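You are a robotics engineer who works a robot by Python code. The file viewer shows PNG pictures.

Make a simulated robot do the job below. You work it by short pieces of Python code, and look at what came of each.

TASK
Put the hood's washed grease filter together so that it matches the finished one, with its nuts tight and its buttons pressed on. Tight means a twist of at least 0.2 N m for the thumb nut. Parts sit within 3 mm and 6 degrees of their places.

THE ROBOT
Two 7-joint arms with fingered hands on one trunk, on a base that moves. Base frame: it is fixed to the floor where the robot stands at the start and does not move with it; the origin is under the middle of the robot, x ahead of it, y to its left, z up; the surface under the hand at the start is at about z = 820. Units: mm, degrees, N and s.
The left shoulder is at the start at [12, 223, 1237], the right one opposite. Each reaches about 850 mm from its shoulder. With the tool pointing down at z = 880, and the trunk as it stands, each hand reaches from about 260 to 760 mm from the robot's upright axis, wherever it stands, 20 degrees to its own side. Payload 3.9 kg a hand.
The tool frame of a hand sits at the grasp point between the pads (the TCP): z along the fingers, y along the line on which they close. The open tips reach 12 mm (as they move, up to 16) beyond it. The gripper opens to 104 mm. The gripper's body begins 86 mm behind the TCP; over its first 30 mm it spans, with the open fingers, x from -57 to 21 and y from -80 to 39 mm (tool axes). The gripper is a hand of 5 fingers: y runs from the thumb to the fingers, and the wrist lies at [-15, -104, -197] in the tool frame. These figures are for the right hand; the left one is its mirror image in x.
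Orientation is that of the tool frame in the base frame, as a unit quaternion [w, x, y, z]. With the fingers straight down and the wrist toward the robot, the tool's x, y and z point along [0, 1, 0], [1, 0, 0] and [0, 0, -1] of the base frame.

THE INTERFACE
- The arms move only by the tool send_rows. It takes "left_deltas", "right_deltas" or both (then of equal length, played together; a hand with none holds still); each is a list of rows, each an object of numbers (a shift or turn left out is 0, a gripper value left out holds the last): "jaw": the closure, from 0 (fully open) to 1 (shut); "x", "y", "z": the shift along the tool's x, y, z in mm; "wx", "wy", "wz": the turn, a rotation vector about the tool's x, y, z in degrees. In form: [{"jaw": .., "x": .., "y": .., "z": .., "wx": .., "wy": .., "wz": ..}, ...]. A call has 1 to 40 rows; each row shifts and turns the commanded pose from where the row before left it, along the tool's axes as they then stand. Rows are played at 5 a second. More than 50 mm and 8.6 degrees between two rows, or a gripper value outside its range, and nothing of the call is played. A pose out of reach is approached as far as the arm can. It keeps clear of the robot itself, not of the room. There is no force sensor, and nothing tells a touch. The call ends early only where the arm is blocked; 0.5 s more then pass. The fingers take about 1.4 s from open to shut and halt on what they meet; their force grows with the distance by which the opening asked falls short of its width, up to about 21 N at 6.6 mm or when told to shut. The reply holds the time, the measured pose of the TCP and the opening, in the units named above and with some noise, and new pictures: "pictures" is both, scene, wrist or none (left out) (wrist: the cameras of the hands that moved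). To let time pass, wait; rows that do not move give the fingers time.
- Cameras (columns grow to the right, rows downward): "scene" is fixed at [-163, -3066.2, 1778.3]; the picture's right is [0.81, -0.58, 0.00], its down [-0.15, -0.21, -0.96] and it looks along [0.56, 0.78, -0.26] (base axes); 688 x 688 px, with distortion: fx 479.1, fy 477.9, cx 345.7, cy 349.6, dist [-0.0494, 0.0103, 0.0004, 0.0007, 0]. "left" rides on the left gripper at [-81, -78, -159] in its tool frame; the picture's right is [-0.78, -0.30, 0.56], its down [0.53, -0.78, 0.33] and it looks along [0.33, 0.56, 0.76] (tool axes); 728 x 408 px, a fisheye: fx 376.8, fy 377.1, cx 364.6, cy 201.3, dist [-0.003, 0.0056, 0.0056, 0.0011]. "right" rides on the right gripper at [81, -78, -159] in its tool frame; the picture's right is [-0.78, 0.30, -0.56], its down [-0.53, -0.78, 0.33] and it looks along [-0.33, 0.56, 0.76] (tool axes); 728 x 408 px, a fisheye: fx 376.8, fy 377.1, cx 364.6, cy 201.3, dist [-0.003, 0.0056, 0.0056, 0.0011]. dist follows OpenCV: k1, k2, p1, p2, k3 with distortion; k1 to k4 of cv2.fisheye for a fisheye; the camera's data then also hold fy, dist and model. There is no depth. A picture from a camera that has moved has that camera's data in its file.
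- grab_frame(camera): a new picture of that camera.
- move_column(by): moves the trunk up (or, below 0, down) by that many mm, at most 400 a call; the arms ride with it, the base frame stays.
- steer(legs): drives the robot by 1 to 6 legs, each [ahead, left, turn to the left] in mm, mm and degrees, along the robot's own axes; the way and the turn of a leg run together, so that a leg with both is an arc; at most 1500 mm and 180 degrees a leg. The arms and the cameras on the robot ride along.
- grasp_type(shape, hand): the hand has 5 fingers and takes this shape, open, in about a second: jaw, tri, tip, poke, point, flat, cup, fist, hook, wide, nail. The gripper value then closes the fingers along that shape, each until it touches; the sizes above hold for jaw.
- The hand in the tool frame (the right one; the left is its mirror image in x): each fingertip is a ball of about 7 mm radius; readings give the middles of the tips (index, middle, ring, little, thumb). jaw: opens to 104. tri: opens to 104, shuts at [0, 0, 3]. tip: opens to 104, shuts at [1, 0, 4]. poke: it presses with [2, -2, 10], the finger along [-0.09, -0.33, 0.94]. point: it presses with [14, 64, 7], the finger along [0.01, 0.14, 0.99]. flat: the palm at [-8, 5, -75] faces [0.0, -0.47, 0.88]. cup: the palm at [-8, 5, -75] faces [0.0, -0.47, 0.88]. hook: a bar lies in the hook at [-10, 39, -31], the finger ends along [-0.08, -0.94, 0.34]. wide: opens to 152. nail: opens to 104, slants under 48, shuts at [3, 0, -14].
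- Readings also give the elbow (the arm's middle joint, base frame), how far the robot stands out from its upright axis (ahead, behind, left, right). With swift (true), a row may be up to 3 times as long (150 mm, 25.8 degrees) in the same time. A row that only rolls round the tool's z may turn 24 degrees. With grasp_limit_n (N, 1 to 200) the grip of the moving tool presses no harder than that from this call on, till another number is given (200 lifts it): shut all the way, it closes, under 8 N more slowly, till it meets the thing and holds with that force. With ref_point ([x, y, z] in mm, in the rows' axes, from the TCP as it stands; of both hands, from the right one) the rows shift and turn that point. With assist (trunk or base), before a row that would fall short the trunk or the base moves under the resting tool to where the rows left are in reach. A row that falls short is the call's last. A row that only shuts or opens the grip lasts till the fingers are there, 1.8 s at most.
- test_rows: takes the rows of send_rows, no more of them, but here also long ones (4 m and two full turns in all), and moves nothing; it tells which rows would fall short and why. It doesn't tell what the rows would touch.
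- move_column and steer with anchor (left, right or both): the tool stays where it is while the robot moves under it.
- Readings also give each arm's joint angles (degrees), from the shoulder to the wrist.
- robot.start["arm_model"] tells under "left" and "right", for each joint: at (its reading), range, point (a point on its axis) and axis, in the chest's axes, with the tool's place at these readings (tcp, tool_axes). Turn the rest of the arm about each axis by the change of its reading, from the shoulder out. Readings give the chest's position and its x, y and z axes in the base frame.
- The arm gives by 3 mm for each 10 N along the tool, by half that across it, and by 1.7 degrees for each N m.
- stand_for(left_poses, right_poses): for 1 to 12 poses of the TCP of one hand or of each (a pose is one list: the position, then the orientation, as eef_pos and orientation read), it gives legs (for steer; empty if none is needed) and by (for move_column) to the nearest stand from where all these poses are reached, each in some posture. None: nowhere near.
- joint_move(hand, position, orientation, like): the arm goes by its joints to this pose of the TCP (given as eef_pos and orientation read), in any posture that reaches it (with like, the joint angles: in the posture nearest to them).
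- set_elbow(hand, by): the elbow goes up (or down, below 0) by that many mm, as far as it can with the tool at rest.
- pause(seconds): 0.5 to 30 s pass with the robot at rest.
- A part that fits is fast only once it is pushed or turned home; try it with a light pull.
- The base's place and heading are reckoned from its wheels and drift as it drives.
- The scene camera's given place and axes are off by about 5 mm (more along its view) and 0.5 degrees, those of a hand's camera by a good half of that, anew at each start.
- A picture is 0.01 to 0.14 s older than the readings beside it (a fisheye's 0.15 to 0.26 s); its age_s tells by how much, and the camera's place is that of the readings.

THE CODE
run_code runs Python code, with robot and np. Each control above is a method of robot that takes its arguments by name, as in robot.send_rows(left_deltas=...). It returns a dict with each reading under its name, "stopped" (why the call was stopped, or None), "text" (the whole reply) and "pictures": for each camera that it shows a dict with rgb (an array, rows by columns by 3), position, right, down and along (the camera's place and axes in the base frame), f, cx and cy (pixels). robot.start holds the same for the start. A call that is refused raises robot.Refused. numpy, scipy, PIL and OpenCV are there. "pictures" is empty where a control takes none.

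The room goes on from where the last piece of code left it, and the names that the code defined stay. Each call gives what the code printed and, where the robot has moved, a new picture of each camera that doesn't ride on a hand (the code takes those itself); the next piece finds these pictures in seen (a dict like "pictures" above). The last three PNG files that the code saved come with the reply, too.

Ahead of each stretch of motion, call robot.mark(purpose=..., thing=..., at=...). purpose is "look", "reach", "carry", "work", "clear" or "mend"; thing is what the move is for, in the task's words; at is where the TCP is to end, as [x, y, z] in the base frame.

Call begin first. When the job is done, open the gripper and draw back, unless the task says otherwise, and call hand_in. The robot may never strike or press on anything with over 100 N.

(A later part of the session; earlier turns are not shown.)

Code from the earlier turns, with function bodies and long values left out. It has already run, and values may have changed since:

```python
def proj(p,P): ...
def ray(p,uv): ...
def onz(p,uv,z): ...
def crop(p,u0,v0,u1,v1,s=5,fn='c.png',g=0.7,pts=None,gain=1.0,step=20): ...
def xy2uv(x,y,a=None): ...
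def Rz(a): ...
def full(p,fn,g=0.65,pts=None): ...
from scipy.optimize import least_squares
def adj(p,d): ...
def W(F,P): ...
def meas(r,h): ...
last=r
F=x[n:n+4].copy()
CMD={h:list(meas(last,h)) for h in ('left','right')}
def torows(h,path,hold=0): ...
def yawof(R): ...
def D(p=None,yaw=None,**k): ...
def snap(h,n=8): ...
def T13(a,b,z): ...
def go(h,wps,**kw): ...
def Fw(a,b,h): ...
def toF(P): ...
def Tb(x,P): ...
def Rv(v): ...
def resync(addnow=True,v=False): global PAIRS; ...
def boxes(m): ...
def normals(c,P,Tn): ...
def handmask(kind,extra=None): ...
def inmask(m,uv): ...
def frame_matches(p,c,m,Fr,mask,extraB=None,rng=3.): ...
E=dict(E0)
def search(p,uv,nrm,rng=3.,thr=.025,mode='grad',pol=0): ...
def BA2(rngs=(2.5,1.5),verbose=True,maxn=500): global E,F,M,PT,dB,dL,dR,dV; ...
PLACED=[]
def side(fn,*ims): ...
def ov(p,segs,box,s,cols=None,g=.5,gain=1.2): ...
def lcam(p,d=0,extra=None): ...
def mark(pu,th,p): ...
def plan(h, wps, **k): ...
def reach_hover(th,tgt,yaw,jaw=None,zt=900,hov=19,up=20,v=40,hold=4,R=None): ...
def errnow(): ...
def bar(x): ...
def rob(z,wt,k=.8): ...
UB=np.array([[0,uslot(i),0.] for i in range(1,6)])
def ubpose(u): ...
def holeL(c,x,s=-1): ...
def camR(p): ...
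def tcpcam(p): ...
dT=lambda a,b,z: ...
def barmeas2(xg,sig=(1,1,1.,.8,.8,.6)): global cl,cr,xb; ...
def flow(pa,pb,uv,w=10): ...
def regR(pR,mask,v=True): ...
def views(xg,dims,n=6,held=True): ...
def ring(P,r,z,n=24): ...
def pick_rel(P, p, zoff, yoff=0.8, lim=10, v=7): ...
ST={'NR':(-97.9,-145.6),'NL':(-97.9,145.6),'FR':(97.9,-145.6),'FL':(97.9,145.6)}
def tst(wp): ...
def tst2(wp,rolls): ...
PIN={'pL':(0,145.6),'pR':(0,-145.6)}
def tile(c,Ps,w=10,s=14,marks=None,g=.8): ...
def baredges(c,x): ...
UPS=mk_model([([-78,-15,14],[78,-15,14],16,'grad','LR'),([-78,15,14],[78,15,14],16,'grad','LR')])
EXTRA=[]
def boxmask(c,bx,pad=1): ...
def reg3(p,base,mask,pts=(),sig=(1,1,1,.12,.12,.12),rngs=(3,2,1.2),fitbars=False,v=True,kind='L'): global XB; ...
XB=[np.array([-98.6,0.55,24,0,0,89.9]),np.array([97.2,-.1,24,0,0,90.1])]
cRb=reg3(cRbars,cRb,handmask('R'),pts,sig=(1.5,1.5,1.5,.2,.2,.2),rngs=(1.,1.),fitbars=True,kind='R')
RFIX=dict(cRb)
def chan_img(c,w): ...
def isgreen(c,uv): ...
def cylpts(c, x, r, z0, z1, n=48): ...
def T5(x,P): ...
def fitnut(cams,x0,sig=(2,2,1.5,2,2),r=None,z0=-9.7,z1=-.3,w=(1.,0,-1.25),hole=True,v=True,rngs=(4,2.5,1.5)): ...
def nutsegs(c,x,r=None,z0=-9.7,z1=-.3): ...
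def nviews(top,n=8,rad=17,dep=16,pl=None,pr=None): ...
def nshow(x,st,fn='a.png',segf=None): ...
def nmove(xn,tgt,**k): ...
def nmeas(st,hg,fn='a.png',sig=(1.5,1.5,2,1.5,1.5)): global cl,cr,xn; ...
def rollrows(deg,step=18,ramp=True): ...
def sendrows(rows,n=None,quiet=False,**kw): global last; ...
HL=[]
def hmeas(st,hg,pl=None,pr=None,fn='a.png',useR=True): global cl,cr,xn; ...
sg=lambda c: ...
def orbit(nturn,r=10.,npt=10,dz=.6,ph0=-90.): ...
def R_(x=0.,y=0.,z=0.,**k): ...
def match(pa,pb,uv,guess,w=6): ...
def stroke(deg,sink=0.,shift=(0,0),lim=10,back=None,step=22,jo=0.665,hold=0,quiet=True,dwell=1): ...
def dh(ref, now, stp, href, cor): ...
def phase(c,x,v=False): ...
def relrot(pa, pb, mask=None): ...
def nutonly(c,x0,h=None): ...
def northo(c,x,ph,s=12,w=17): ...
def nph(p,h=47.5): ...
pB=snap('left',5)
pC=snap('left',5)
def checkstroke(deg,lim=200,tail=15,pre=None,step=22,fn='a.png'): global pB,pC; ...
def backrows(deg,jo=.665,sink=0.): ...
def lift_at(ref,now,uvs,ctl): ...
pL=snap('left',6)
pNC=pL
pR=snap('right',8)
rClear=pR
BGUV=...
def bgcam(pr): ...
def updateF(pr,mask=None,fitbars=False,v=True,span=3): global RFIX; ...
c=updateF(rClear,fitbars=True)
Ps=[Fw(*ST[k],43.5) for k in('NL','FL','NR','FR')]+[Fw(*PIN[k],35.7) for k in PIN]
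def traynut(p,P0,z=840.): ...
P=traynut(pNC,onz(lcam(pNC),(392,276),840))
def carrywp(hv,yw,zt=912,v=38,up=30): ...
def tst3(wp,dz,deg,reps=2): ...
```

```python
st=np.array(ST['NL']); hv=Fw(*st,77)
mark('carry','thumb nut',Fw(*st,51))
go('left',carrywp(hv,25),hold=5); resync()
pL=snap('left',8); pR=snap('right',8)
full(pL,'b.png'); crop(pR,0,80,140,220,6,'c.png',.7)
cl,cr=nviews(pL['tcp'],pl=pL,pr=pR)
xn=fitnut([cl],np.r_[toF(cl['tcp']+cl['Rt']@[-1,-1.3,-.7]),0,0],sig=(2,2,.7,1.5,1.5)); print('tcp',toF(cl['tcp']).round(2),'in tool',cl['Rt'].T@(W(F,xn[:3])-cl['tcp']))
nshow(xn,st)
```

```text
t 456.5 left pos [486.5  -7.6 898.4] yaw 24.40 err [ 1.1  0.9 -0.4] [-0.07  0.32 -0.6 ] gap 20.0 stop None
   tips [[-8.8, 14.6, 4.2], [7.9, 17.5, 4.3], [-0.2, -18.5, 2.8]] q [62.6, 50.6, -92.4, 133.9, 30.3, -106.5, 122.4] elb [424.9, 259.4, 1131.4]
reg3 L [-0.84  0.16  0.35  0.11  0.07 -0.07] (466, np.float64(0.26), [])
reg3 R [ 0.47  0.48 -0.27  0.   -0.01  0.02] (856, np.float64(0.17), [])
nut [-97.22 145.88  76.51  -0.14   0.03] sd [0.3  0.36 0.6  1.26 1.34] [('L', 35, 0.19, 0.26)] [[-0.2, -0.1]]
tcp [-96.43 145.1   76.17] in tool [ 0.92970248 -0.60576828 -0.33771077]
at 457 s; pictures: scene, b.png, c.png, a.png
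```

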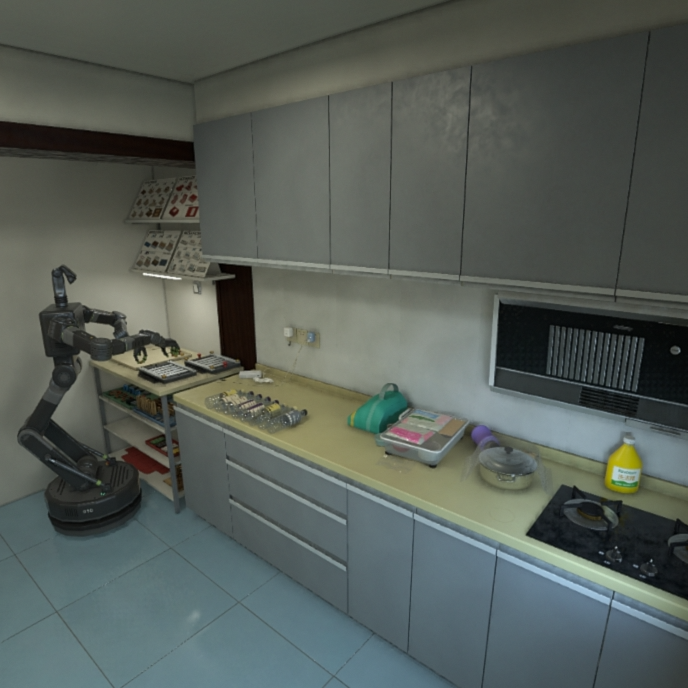

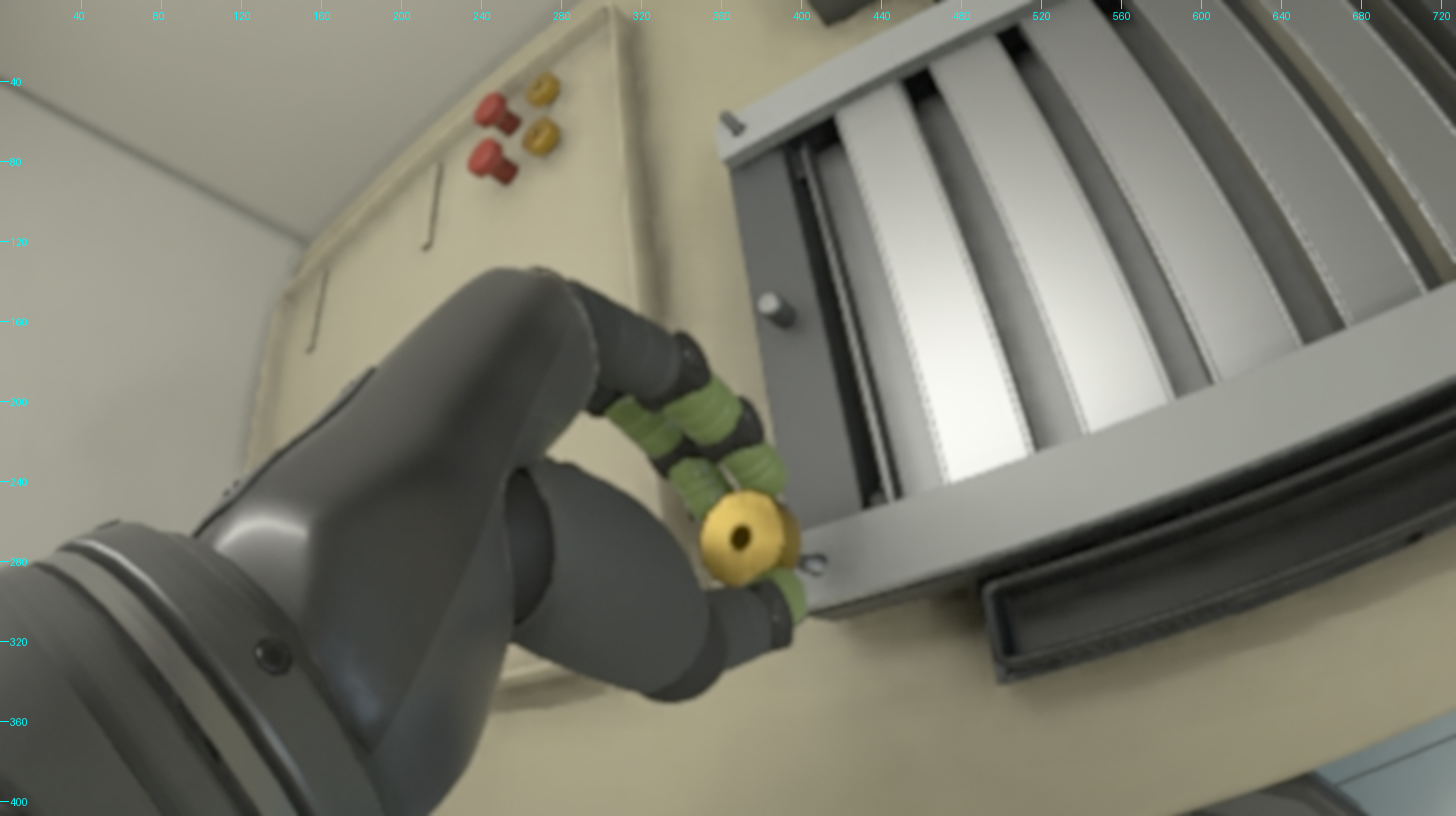

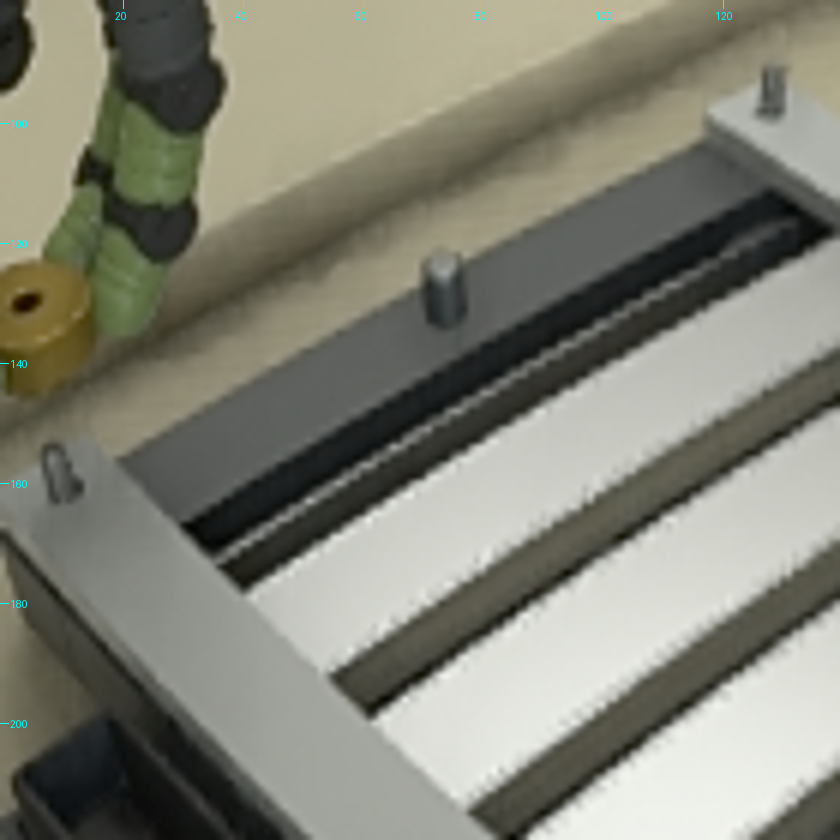

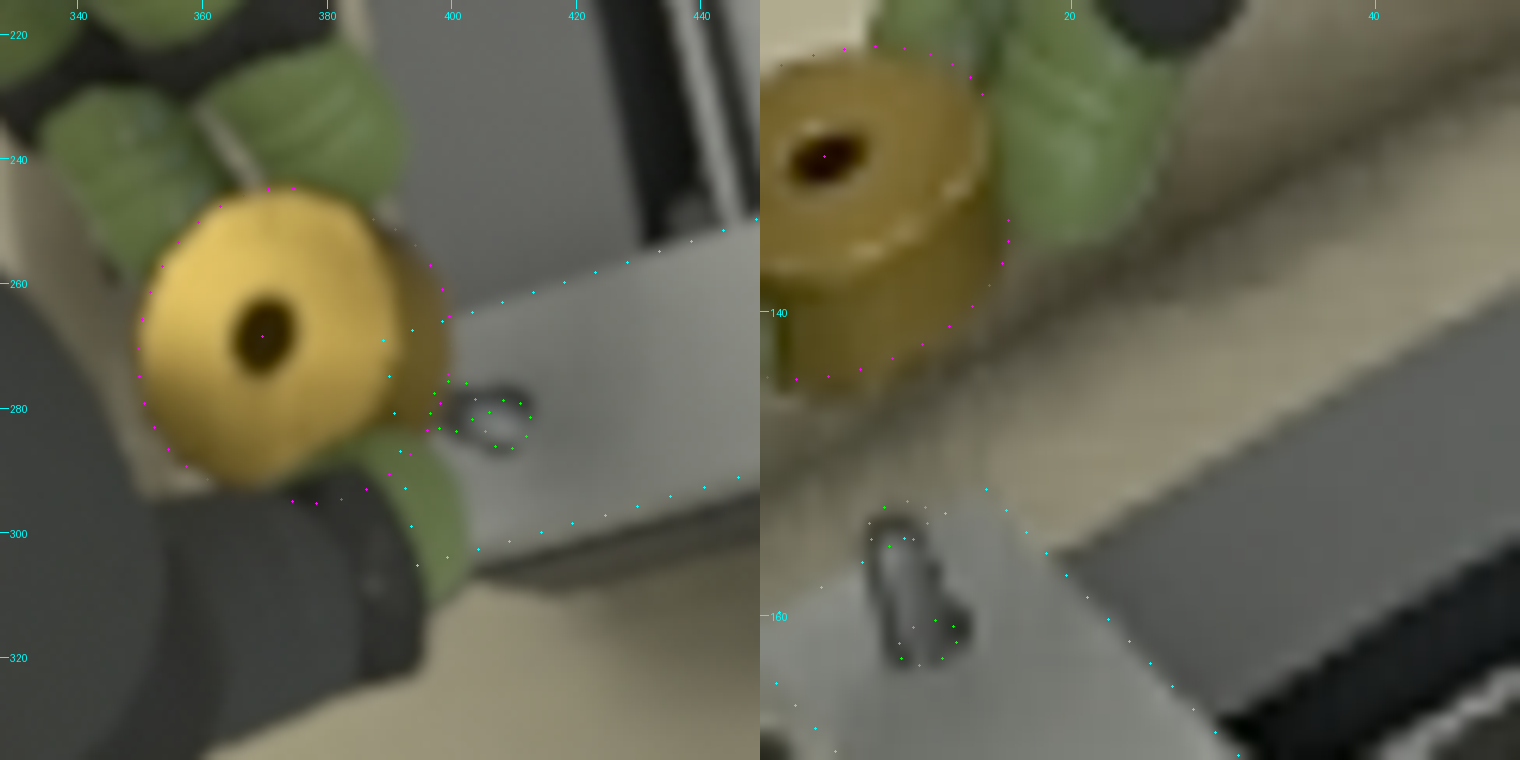

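```python
def nmeasL(st,hg,fn='a.png',zt=-.5):
    global cl,cr,xn
    cl,cr=nviews(Fw(*st,hg)); xn=fitnut([cl],np.r_[toF(cl['tcp']+cl['Rt']@[0,-1.,zt]),0,0],sig=(2,2,.4,1.,1.))
    print('off',(xn[:2]-st).round(2),'h',xn[2].round(2),'tcp',toF(cl['tcp']).round(2),'in tool',(cl['Rt'].T@(W(F,xn[:3])-cl['tcp'])).round(2),'err',errnow().round(1))
    if fn: nshow(xn,st,fn)
tg=st+[-.15,.15]
go('left',[nmove(xn,(*tg,73),v=5),nmove(xn,(*tg,59.5),v=5)],blend=.4,hold=4)
nmeasL(st,59.5,zt=-.35)
```

```text
t 458.4 left pos [485.5  -8.4 880.5] yaw 24.40 err [ 0.9  0.4 -1.3] [-0.07  0.31 -0.6 ] gap 20.0 stop None
   tips [[-8.8, 14.6, 4.2], [7.9, 17.5, 4.3], [-0.2, -18.5, 2.8]] q [60.7, 50.3, -93.6, 132.4, 27.7, -104.9, 122.8] elb [422.5, 257.7, 1120.7]
reg3 L [-0.59 -0.42 -0.88  0.17  0.11 -0.04] (461, np.float64(0.29), [])
reg3 R [ 0.4   0.41 -0.29  0.   -0.01  0.02] (848, np.float64(0.16), [])
nut [-97.83 146.64  59.77  -0.22   0.  ] sd [0.23 0.26 0.38 0.91 0.95] [('L', 34, 0.2, 0.27)] [[-0.1, -0.3]]
off [0.07 1.04] h 59.77 tcp [-97.14 145.83  59.57] in tool [ 0.94 -0.5  -0.19] err [ 0.9  0.4 -1.3]
at 458 s; pictures: scene, a.png
```

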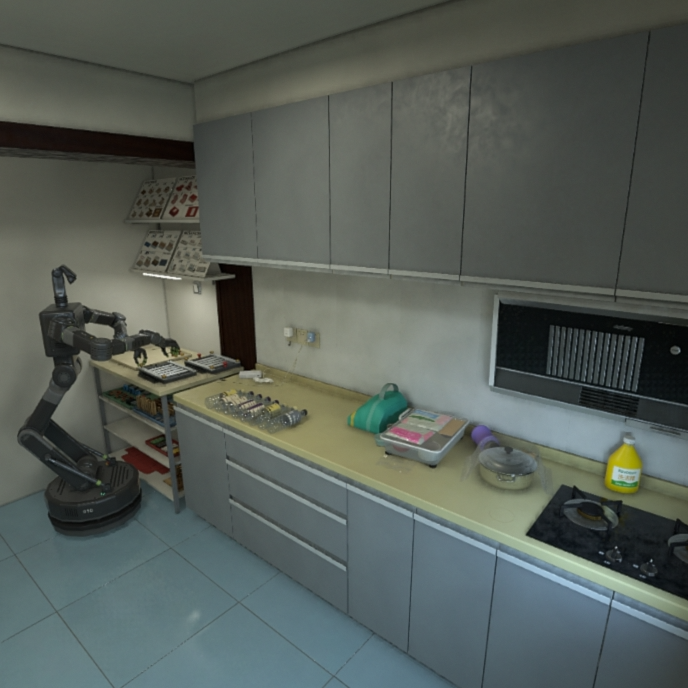

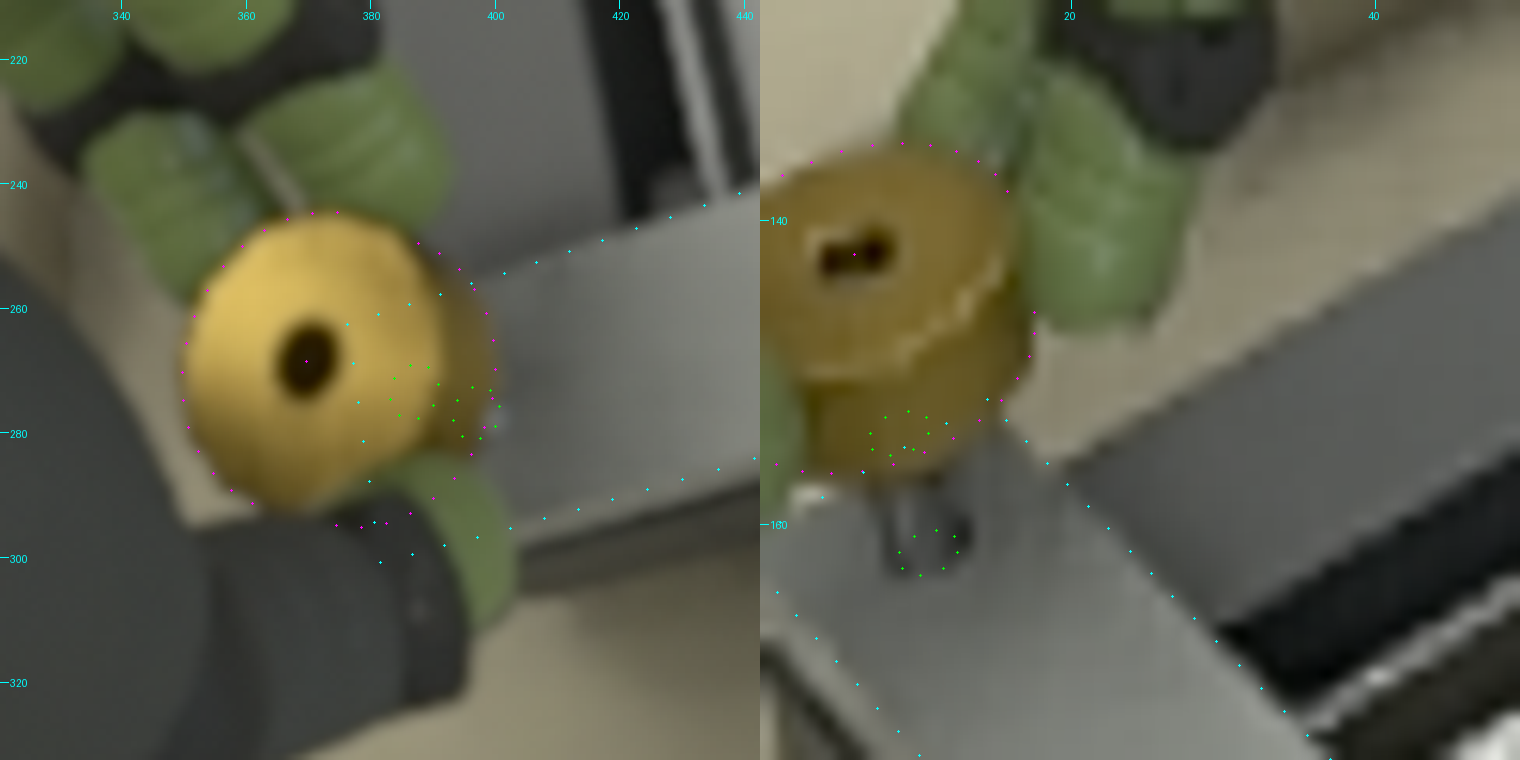

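```python
go('left',[nmove(xn,(*tg,59.3),t=1),nmove(xn,(*tg,50.0),v=2)],blend=0,hold=4)
nmeasL(st,52,zt=-.8)
```

```text
t 460.5 left pos [484.4  -9.7 871.6] yaw 24.40 err [-0.2  0.  -0.4] [ 0.03  0.25 -0.6 ] gap 20.1 stop None
   tips [[-8.7, 15.4, 3.8], [9.4, 16.0, 3.6], [-0.7, -17.5, 2.2]] q [59.7, 49.8, -94.1, 131.3, 26.3, -104.2, 123.1] elb [421.9, 256.3, 1119.1]
reg3 L [ 0.19  0.38 -0.27  0.11  0.11 -0.05] (442, np.float64(0.25), [])
reg3 R [ 0.68  0.67 -0.57  0.   -0.01  0.03] (821, np.float64(0.16), [])
nut [-98.65 145.19  51.51  -0.08  -0.18] sd [0.23 0.25 0.38 0.91 0.95] [('L', 33, 0.22, 0.25)] [[-0.1, -0.5]]
off [-0.75 -0.41] h 51.51 tcp [-97.87 144.51  50.83] in tool [ 0.83 -0.62 -0.68] err [-0.2  0.  -0.4]
at 461 s; pictures: scene, a.png
```

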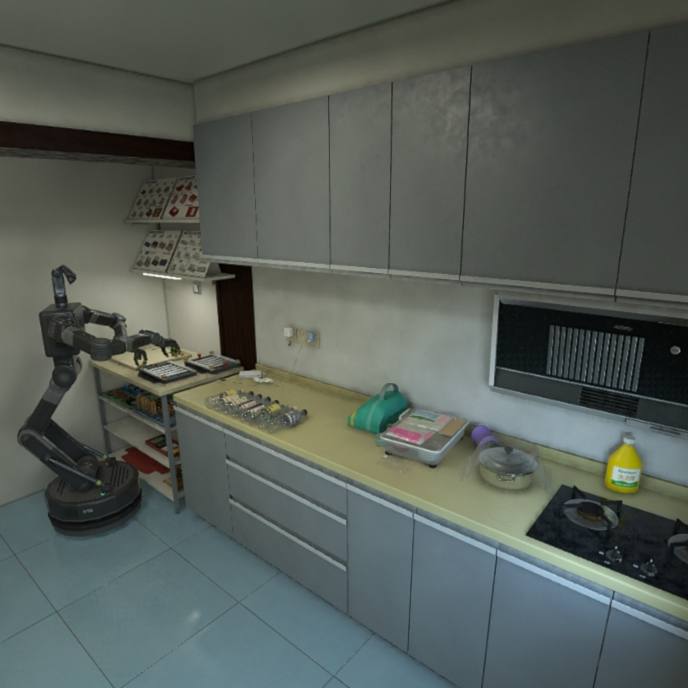

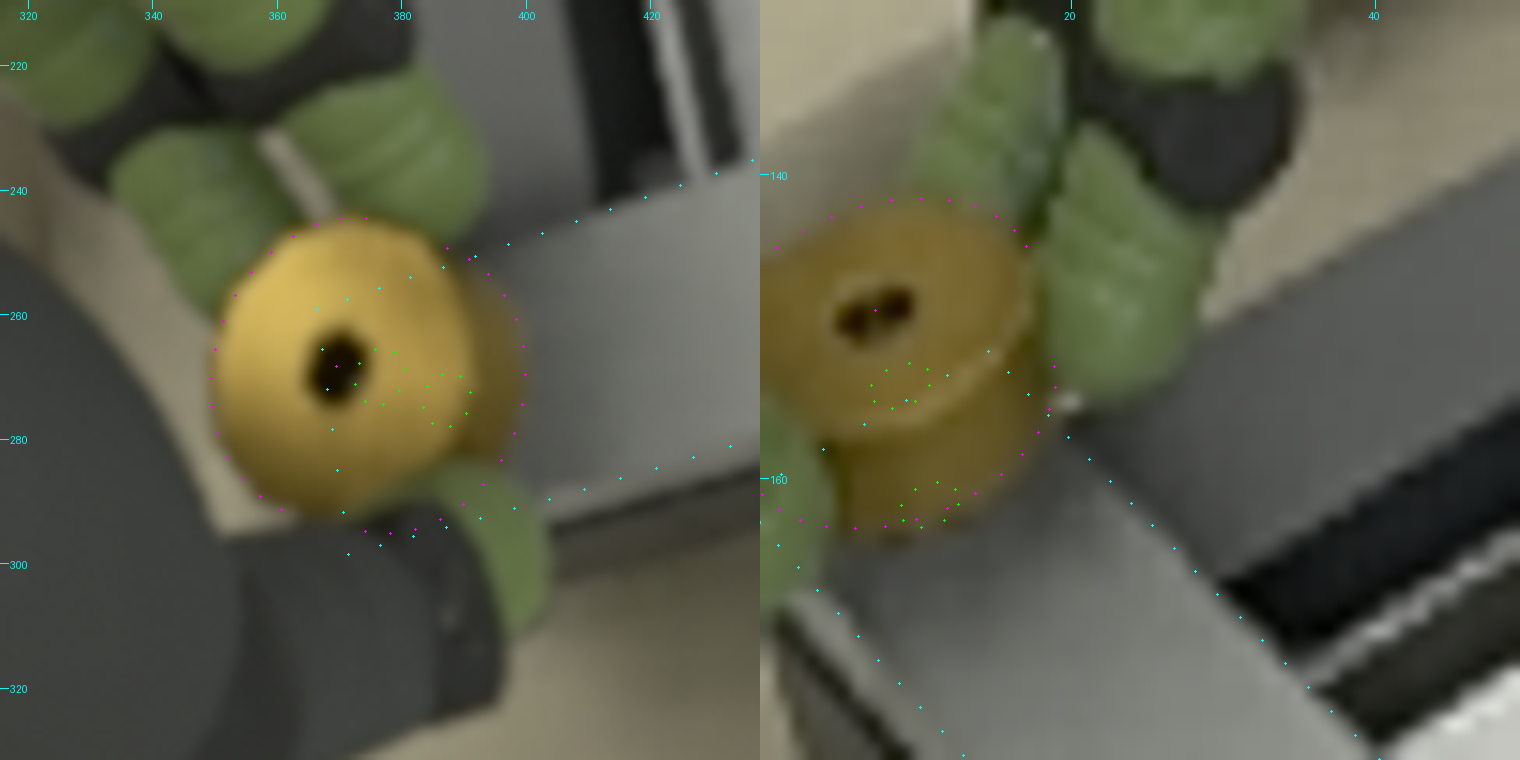

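```python
NT_=np.array([.6,-.7,0.])
rows=[R_(z=.9)]+rollrows(200,18)+[R_(),R_(z=-1.2,jaw=.665),R_()]+rollrows(-200,23.5)+[R_()]*3
print(robot.test_rows(left_deltas=rows,ref_point=[*map(float,NT_)])['text'][:150])
assert 'every row is in reach' in robot.test_rows(left_deltas=rows,ref_point=[*map(float,NT_)])
mark('work','thumb nut',Fw(*st,48))
sendrows(rows)
def hmeasL(st,hg,fn='a.png'):
    global cl,cr,xn
    cl,cr=nviews(Fw(*st,hg)); xn=fitnut([cl],np.r_[st,hg,0,0],sig=(.5,.5,2,.3,.3),rngs=(6,4,2.5,1.5),hole=False)
    hR=fitnut([cr],np.r_[st,xn[2],0,0],sig=(.3,.3,3,.1,.1),v=False,rngs=(2.5,1.5),hole=False)[2]
    it=(cl['Rt'].T@(W(F,xn[:3])-cl['tcp']))
    print('off',(xn[:2]-st).round(2),'h',xn[2].round(2),'hR',hR.round(2),'tcp',toF(cl['tcp']).round(2),'in tool',it.round(2),'err',errnow().round(1),'phase',phase(cl,xn))
    HL.append((last['t'],xn.copy(),hR,cl,cr))
    if fn: nshow(xn,st,fn)
    return it
it=hmeasL(st,50.8)
```

```text
every row is in reach
left fingertips at the last pose, as now bent (base frame): [[502.0, -11.0, 868.0], [497.0, 6.0, 868.0], [470.0, 12.0, 937.0], [
t 467.3 left pos [483.5  -8.2 871.3] yaw 24.75 err [-1.1  1.5 -1. ] [ 0.1  -0.07 -0.25] gap 34.7 stop None
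   tips [[-7.4, 25.2, 3.7], [9.4, 23.8, 4.4], [0.7, -25.1, 2.8]] q [56.0, 49.8, -91.0, 130.8, 24.2, -104.9, 121.4] elb [413.9, 262.4, 1109.4]
reg3 L [-0.18  0.01 -0.45  0.06  0.15 -0.13] (422, np.float64(0.31), [])
reg3 R [ 0.33  0.54 -0.31 -0.02 -0.01  0.03] (833, np.float64(0.17), [])
nut [-98.24 145.75  49.88   0.02  -0.01] sd [0.22 0.32 0.55 0.3  0.3 ] [('L', 47, 0.05, 0.21)] []
off [-0.34  0.15] h 49.88 hR 49.75 tcp [-97.74 145.18  49.77] in tool [ 0.66 -0.37 -0.11] err [-1.1  1.5 -1. ] phase (25.8, 0.22)
at 467 s; pictures: scene, a.png
```

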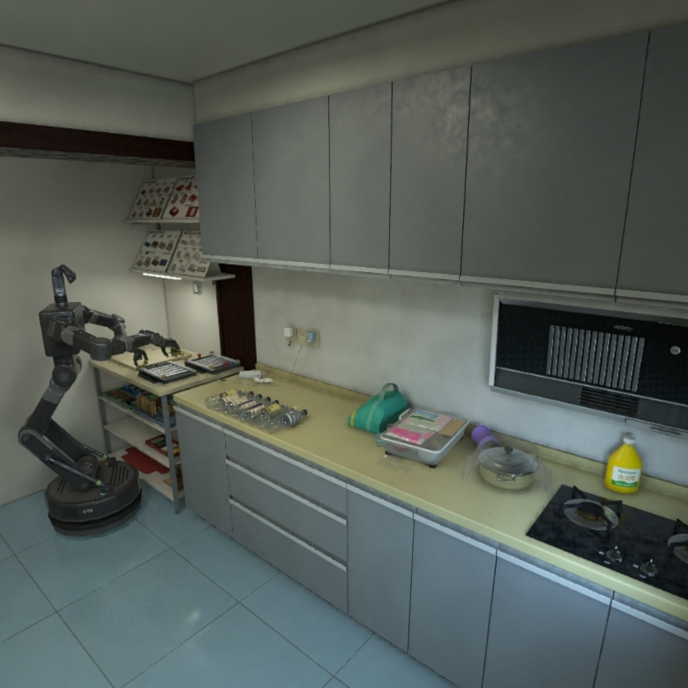

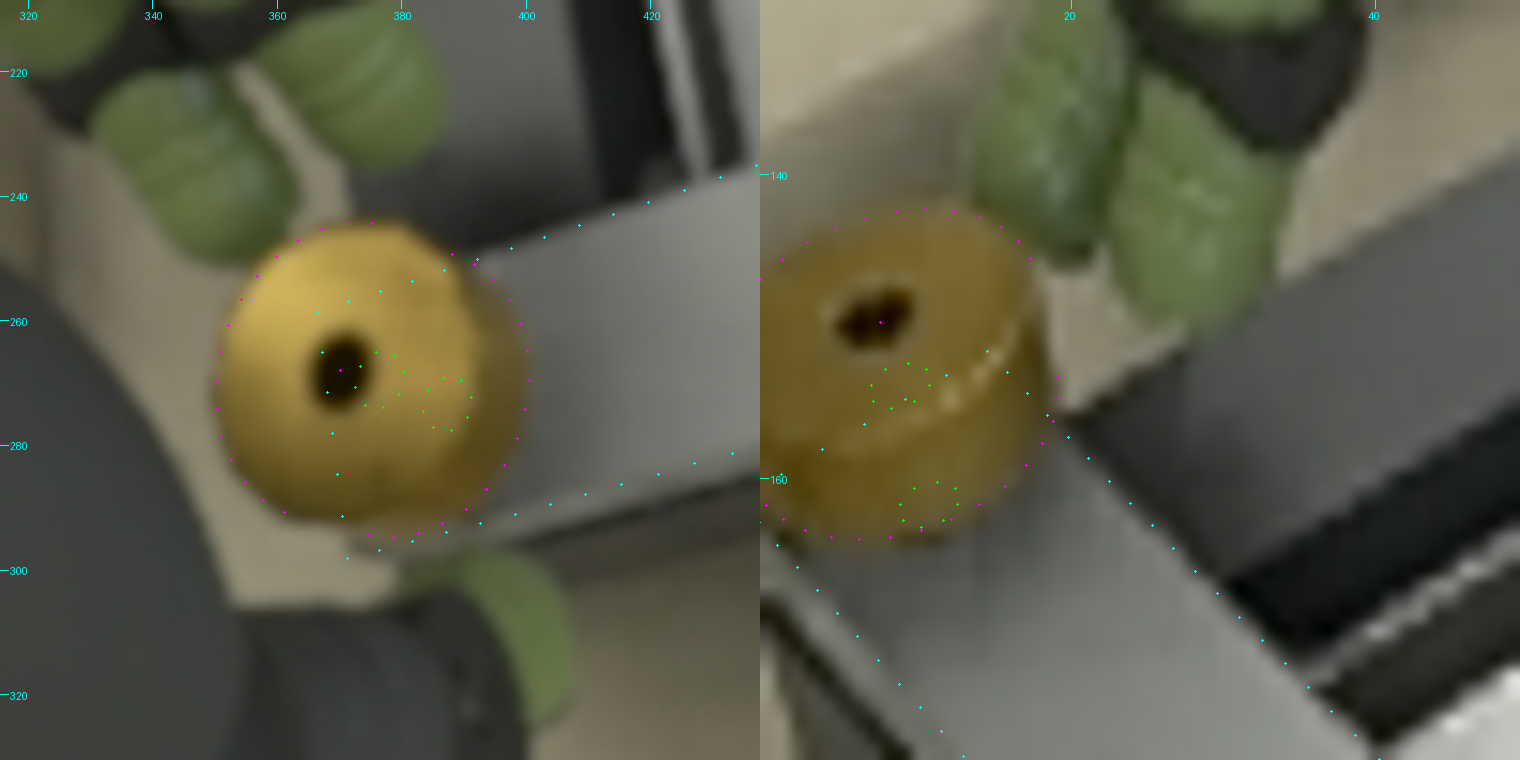

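```python
NT_=np.array([0.,-1.,0.])
for i in range(4):
    stroke(200,sink=.35,shift=(.6,.6) if i==0 else (0,0),hold=3 if i==3 else 0); print(last['t'],errnow().round(1))
it=hmeasL(st,48.2)
```

```text
475.1 [-1.   1.  -1.1]
482.4 [-1.2  1.  -0.7]
489.8 [-0.   0.2  0. ]
497.5 [0.1 2.1 0.1]
reg3 L [-1.2  -0.62 -0.59  0.02  0.1  -0.21] (433, np.float64(0.3), [])
reg3 R [ 0.5   0.3  -0.53  0.02 -0.01  0.  ] (842, np.float64(0.17), [])
nut [-98.24 145.61  47.88   0.02  -0.  ] sd [0.22 0.31 0.55 0.3  0.3 ] [('L', 45, -0.07, 0.21)] []
off [-0.34  0.01] h 47.88 hR 47.69 tcp [-97.43 146.3   49.34] in tool [-0.49 -0.94  1.46] err [0.1 2.1 0.1] phase (13.4, 0.19)
at 498 s; pictures: scene, a.png
```

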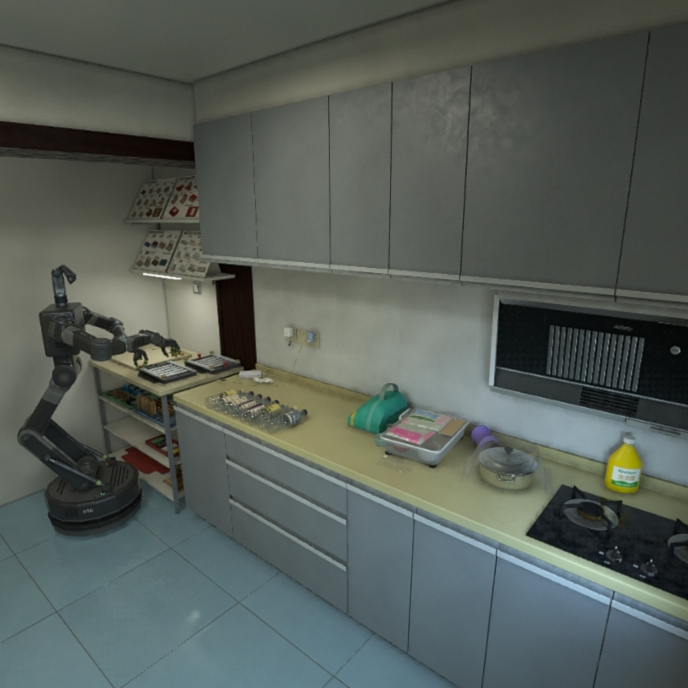

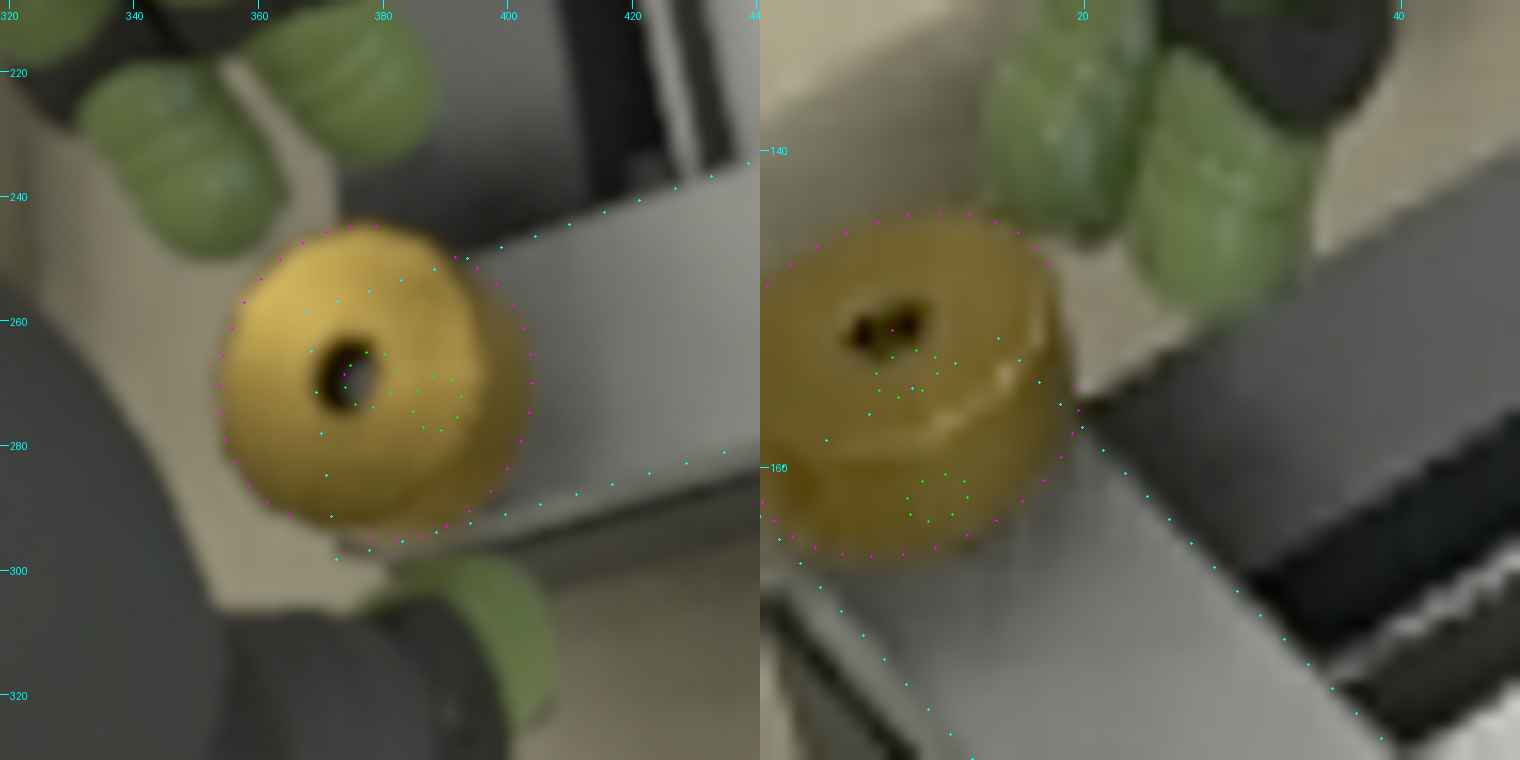

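```python
d=checkstroke(200,lim=10,pre=[R_(-.3,0,1.4)])
if 11<d<19.5: d=checkstroke(160,lim=10,pre=backrows(200))
```

```text
t 502.6 yaw -175.0 cmd -175.0 phase (14.4, 0.15) (28.8, 0.17) nut turned 15.6 of 15 in tool [ 1.  -0.4  0.5] [ 1.1 -0.5  0.5] tips x [-9.   9.9 -0.1] [-9.   9.9 -0.1] gap 18.2 err [ 1.1  2.5 -1.2]
t 511.2 yaw -135.2 cmd -135.0 phase (6.0, 0.17) (20.8, 0.16) nut turned 15.2 of 15 in tool [-0.5 -1.7  0.5] [-0.8 -1.5  0.5] tips x [-10.3   9.3  -0.9] [-8.8  8.8  0. ] gap 17.6 err [ 0.2  0.5 -1.5]
at 511 s; pictures: scene, a.png
```

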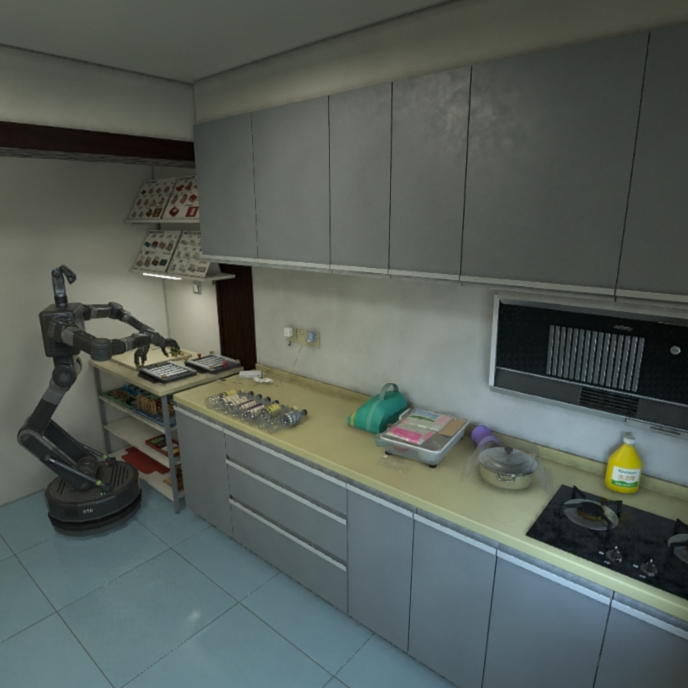

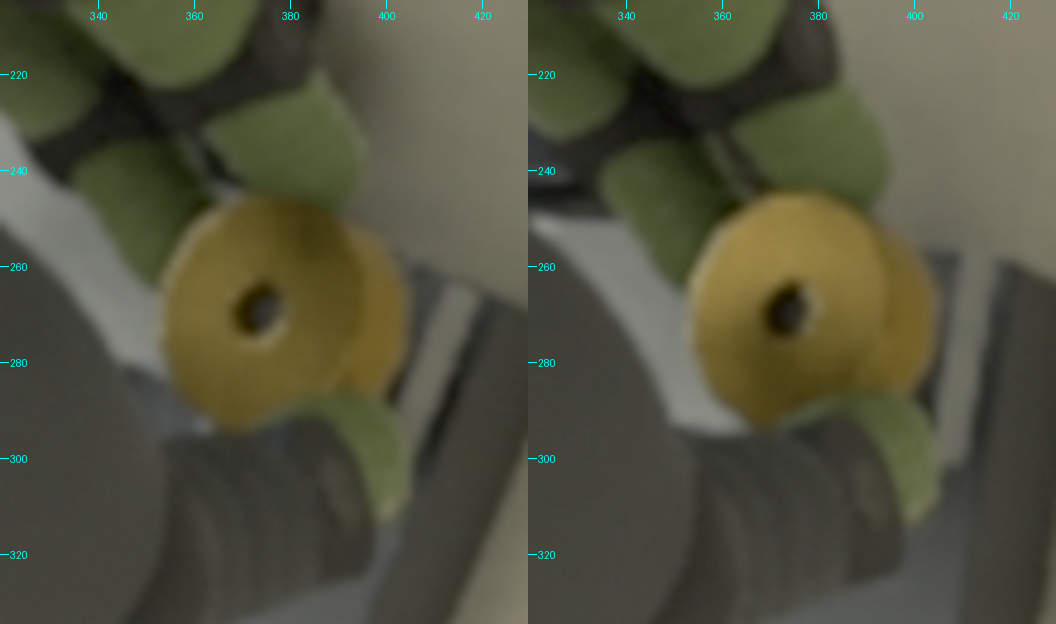

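```python
def tailcheck(first,tail=15,fn='a.png'):
    global pB,pC
    if first: sendrows(rollrows(first,18)+[R_()]*2,quiet=True); pB=snap('left',4)
    else: pB=pC
    a=nph(pB); tb=np.array(last['left_fingertips'])[[0,1,4],0]
    sendrows([dict(wz=tail/2)]*2+[R_()]*3,quiet=True)
    pC=snap('left',4); b=nph(pC); tc=np.array(last['left_fingertips'])[[0,1,4],0]
    d=(a[0][0]-b[0][0]+5)%30-5
    print('t',last['t'],'yaw',round(yawof(meas(last,'left')[1]),1),'cmd',round(yawof(CMD['left'][1]),1),'phase',a[0],b[0],'nut turned',round(d,1),'of',tail,'in tool',a[1],b[1],'tips x',tb,tc,'gap',last['left_finger_gap'],'err',errnow().round(1))
    if fn: side(fn,*[crop(p,320,205,430,335,4.8,None,.6) for p in(pB,pC)])
    return d
d=tailcheck(25)
if 11<d<19.5: d=checkstroke(110,lim=10,pre=backrows(150))
```

```text
t 513.4 yaw -175.4 cmd -175.0 phase (25.4, 0.18) (8.8, 0.17) nut turned 16.6 of 15 in tool [-0.5 -1.3  0.5] [-0.1 -1.3  0.5] tips x [-8.8  8.8  0. ] [-8.8  8.8  0. ] gap 16.9 err [-0.6  2.9 -1. ]
t 520.8 yaw -135.4 cmd -135.0 phase (10.3, 0.21) (24.6, 0.21) nut turned 15.7 of 15 in tool [-1.4 -2.3  0.5] [-1.4 -2.   0.5] tips x [-9.6  8.8 -1.3] [-9.6  9.1 -1.3] gap 15.7 err [-0.7  1.  -0.1]
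at 521 s; pictures: scene, a.png
```

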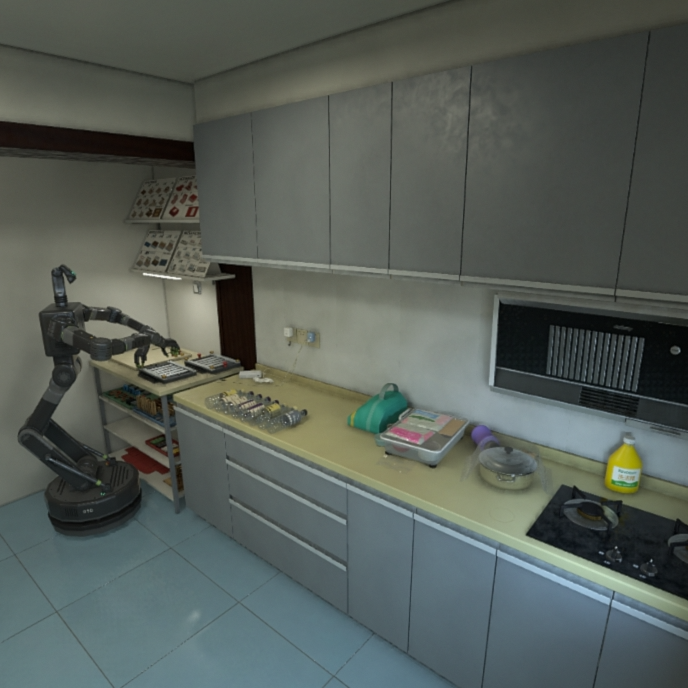

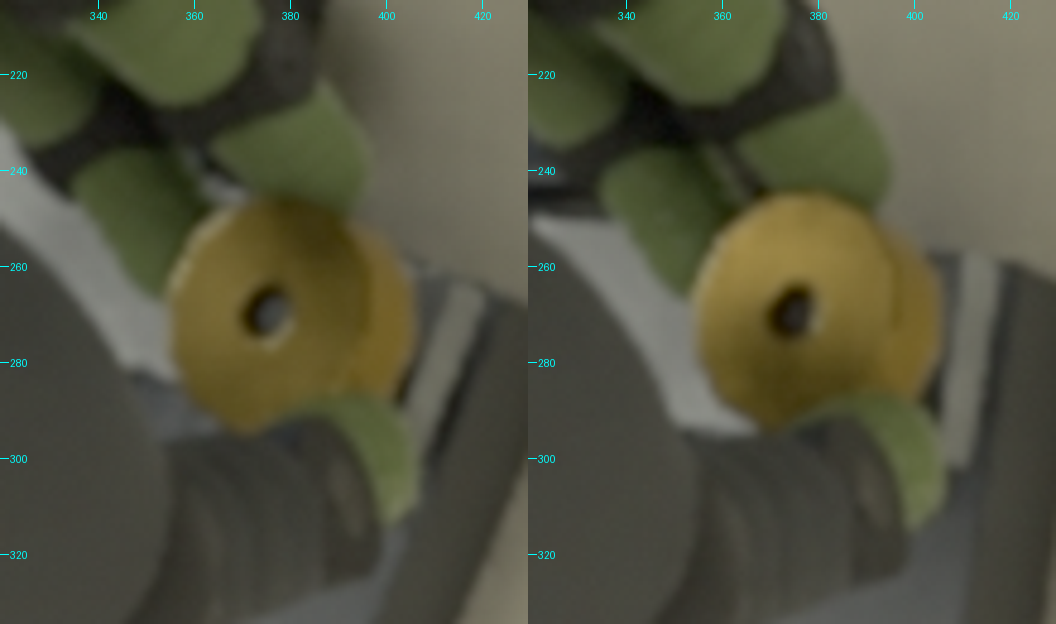

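```python
rN=snap('right',8)
for uv in [(198,343),(195,318),(198,354),(160,318),(165,290),(110,236),(60,196),(128,346),(252,256),(296,210)]: print(uv,flow(rClear,rN,uv,6))
side('a.png',crop(rClear,150,285,230,365,9,None,.7),crop(rN,150,285,230,365,9,None,.7)); side('b.png',crop(HL[-1][4],0,120,80,220,8,None,.7),crop(rN,0,120,80,220,8,None,.7))
```

```text
(198, 343) [ 0.4  -0.2   0.97]
(195, 318) [ 0.2  -0.2   0.98]
(198, 354) [ 0.2  -0.4   0.99]
(160, 318) [-3.6 -3.   1. ]
(165, 290) [0.2  0.   0.99]
(110, 236) [0. 0. 1.]
(60, 196) [0.4  0.   0.96]
(128, 346) [ 0.   -0.4   0.99]
(252, 256) [0.   0.   0.98]
(296, 210) [0.2  0.   0.98]
at 521 s; pictures: a.png, b.png
```

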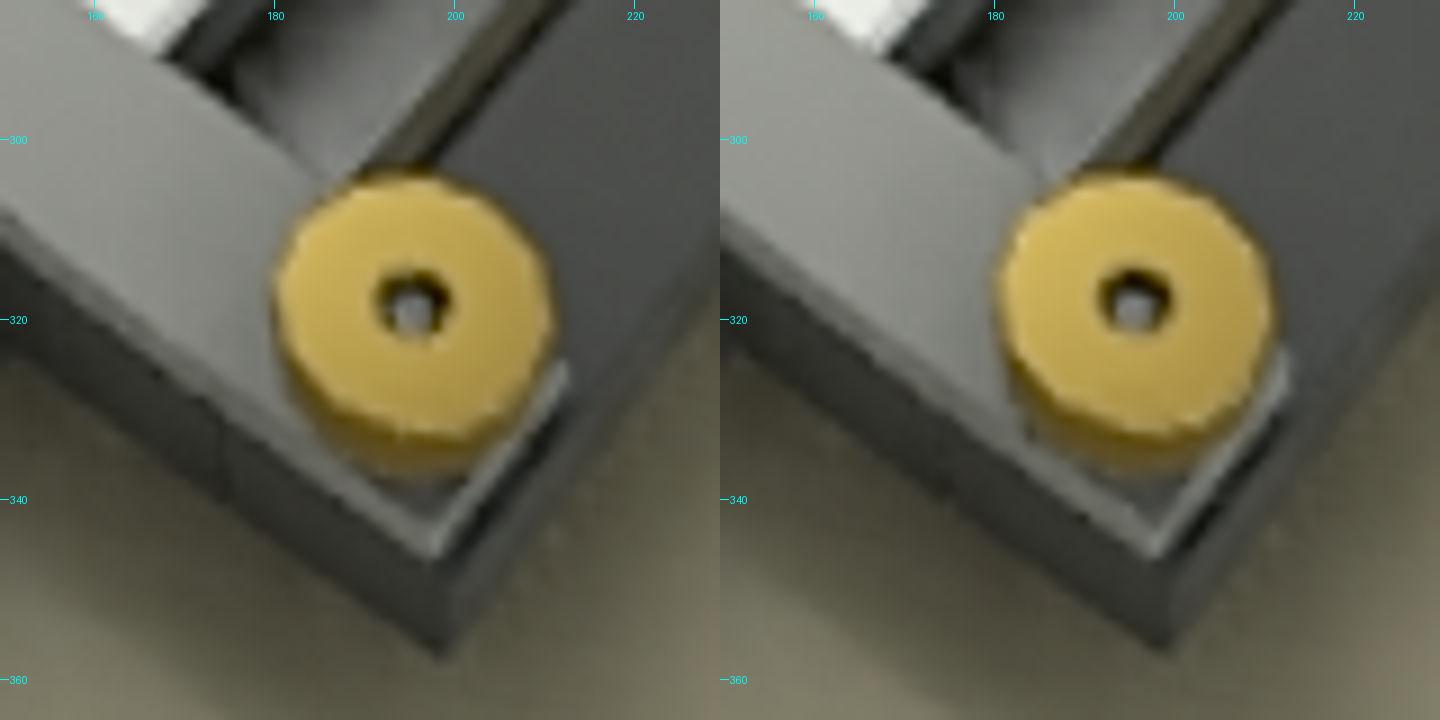

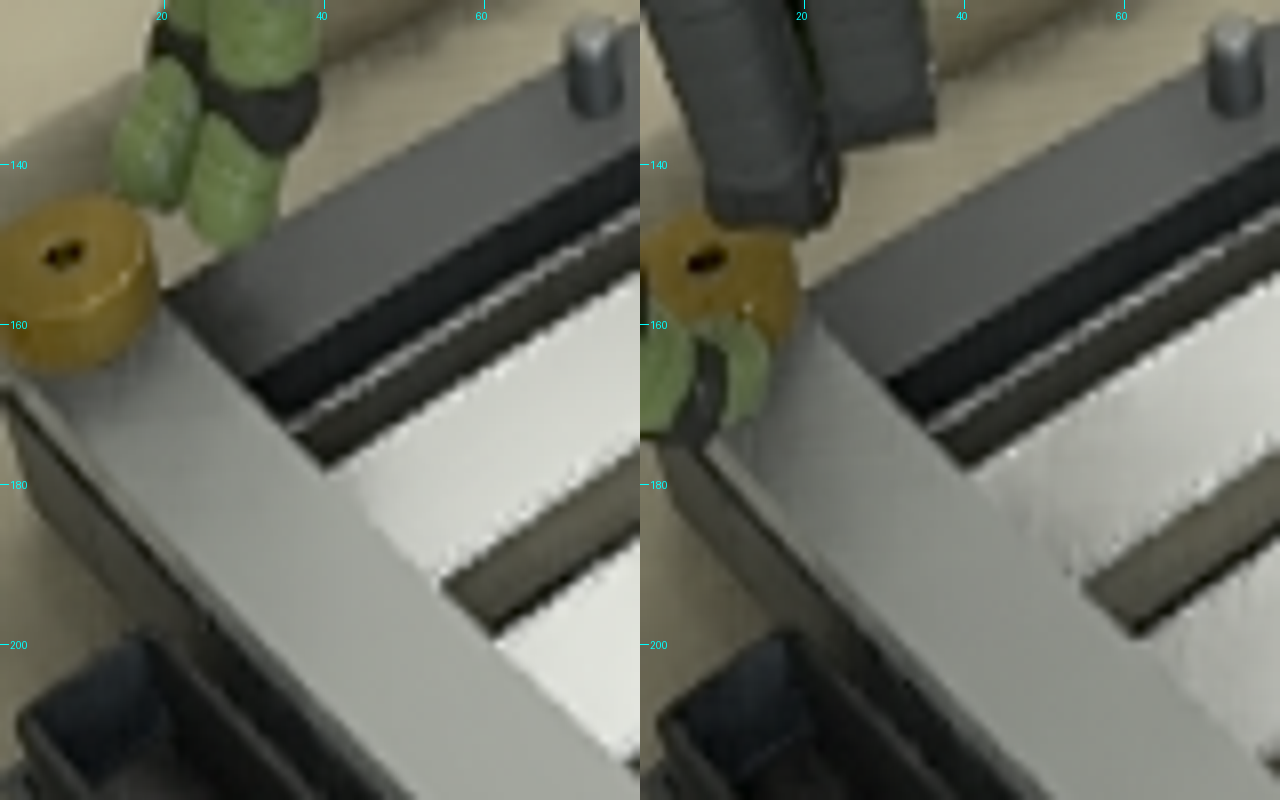

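```python
d=tailcheck(25)
if 11<d<19.5: d=checkstroke(110,lim=10,pre=backrows(150))
```

```text
t 523.0 yaw -175.4 cmd -175.0 phase (0.1, 0.12) (16.2, 0.17) nut turned 13.9 of 15 in tool [-1.3 -1.7  0.5] [-1.1 -1.8  0.5] tips x [-9.6  7.9  0.1] [-9.6  7.9  0.1] gap 15.6 err [-0.3  0.3 -1.2]
t 530.5 yaw -135.4 cmd -135.0 phase (2.1, 0.22) (2.5, 0.18) nut turned -0.4 of 15 in tool [-5.2 -2.2  0.5] [-4.9 -2.2  0.5] tips x [-8.4  8.8  4.3] [-9.3  8.8  1.3] gap 17.5 err [ 2.2 -0.8 -0.5]
at 531 s; pictures: scene, a.png
```

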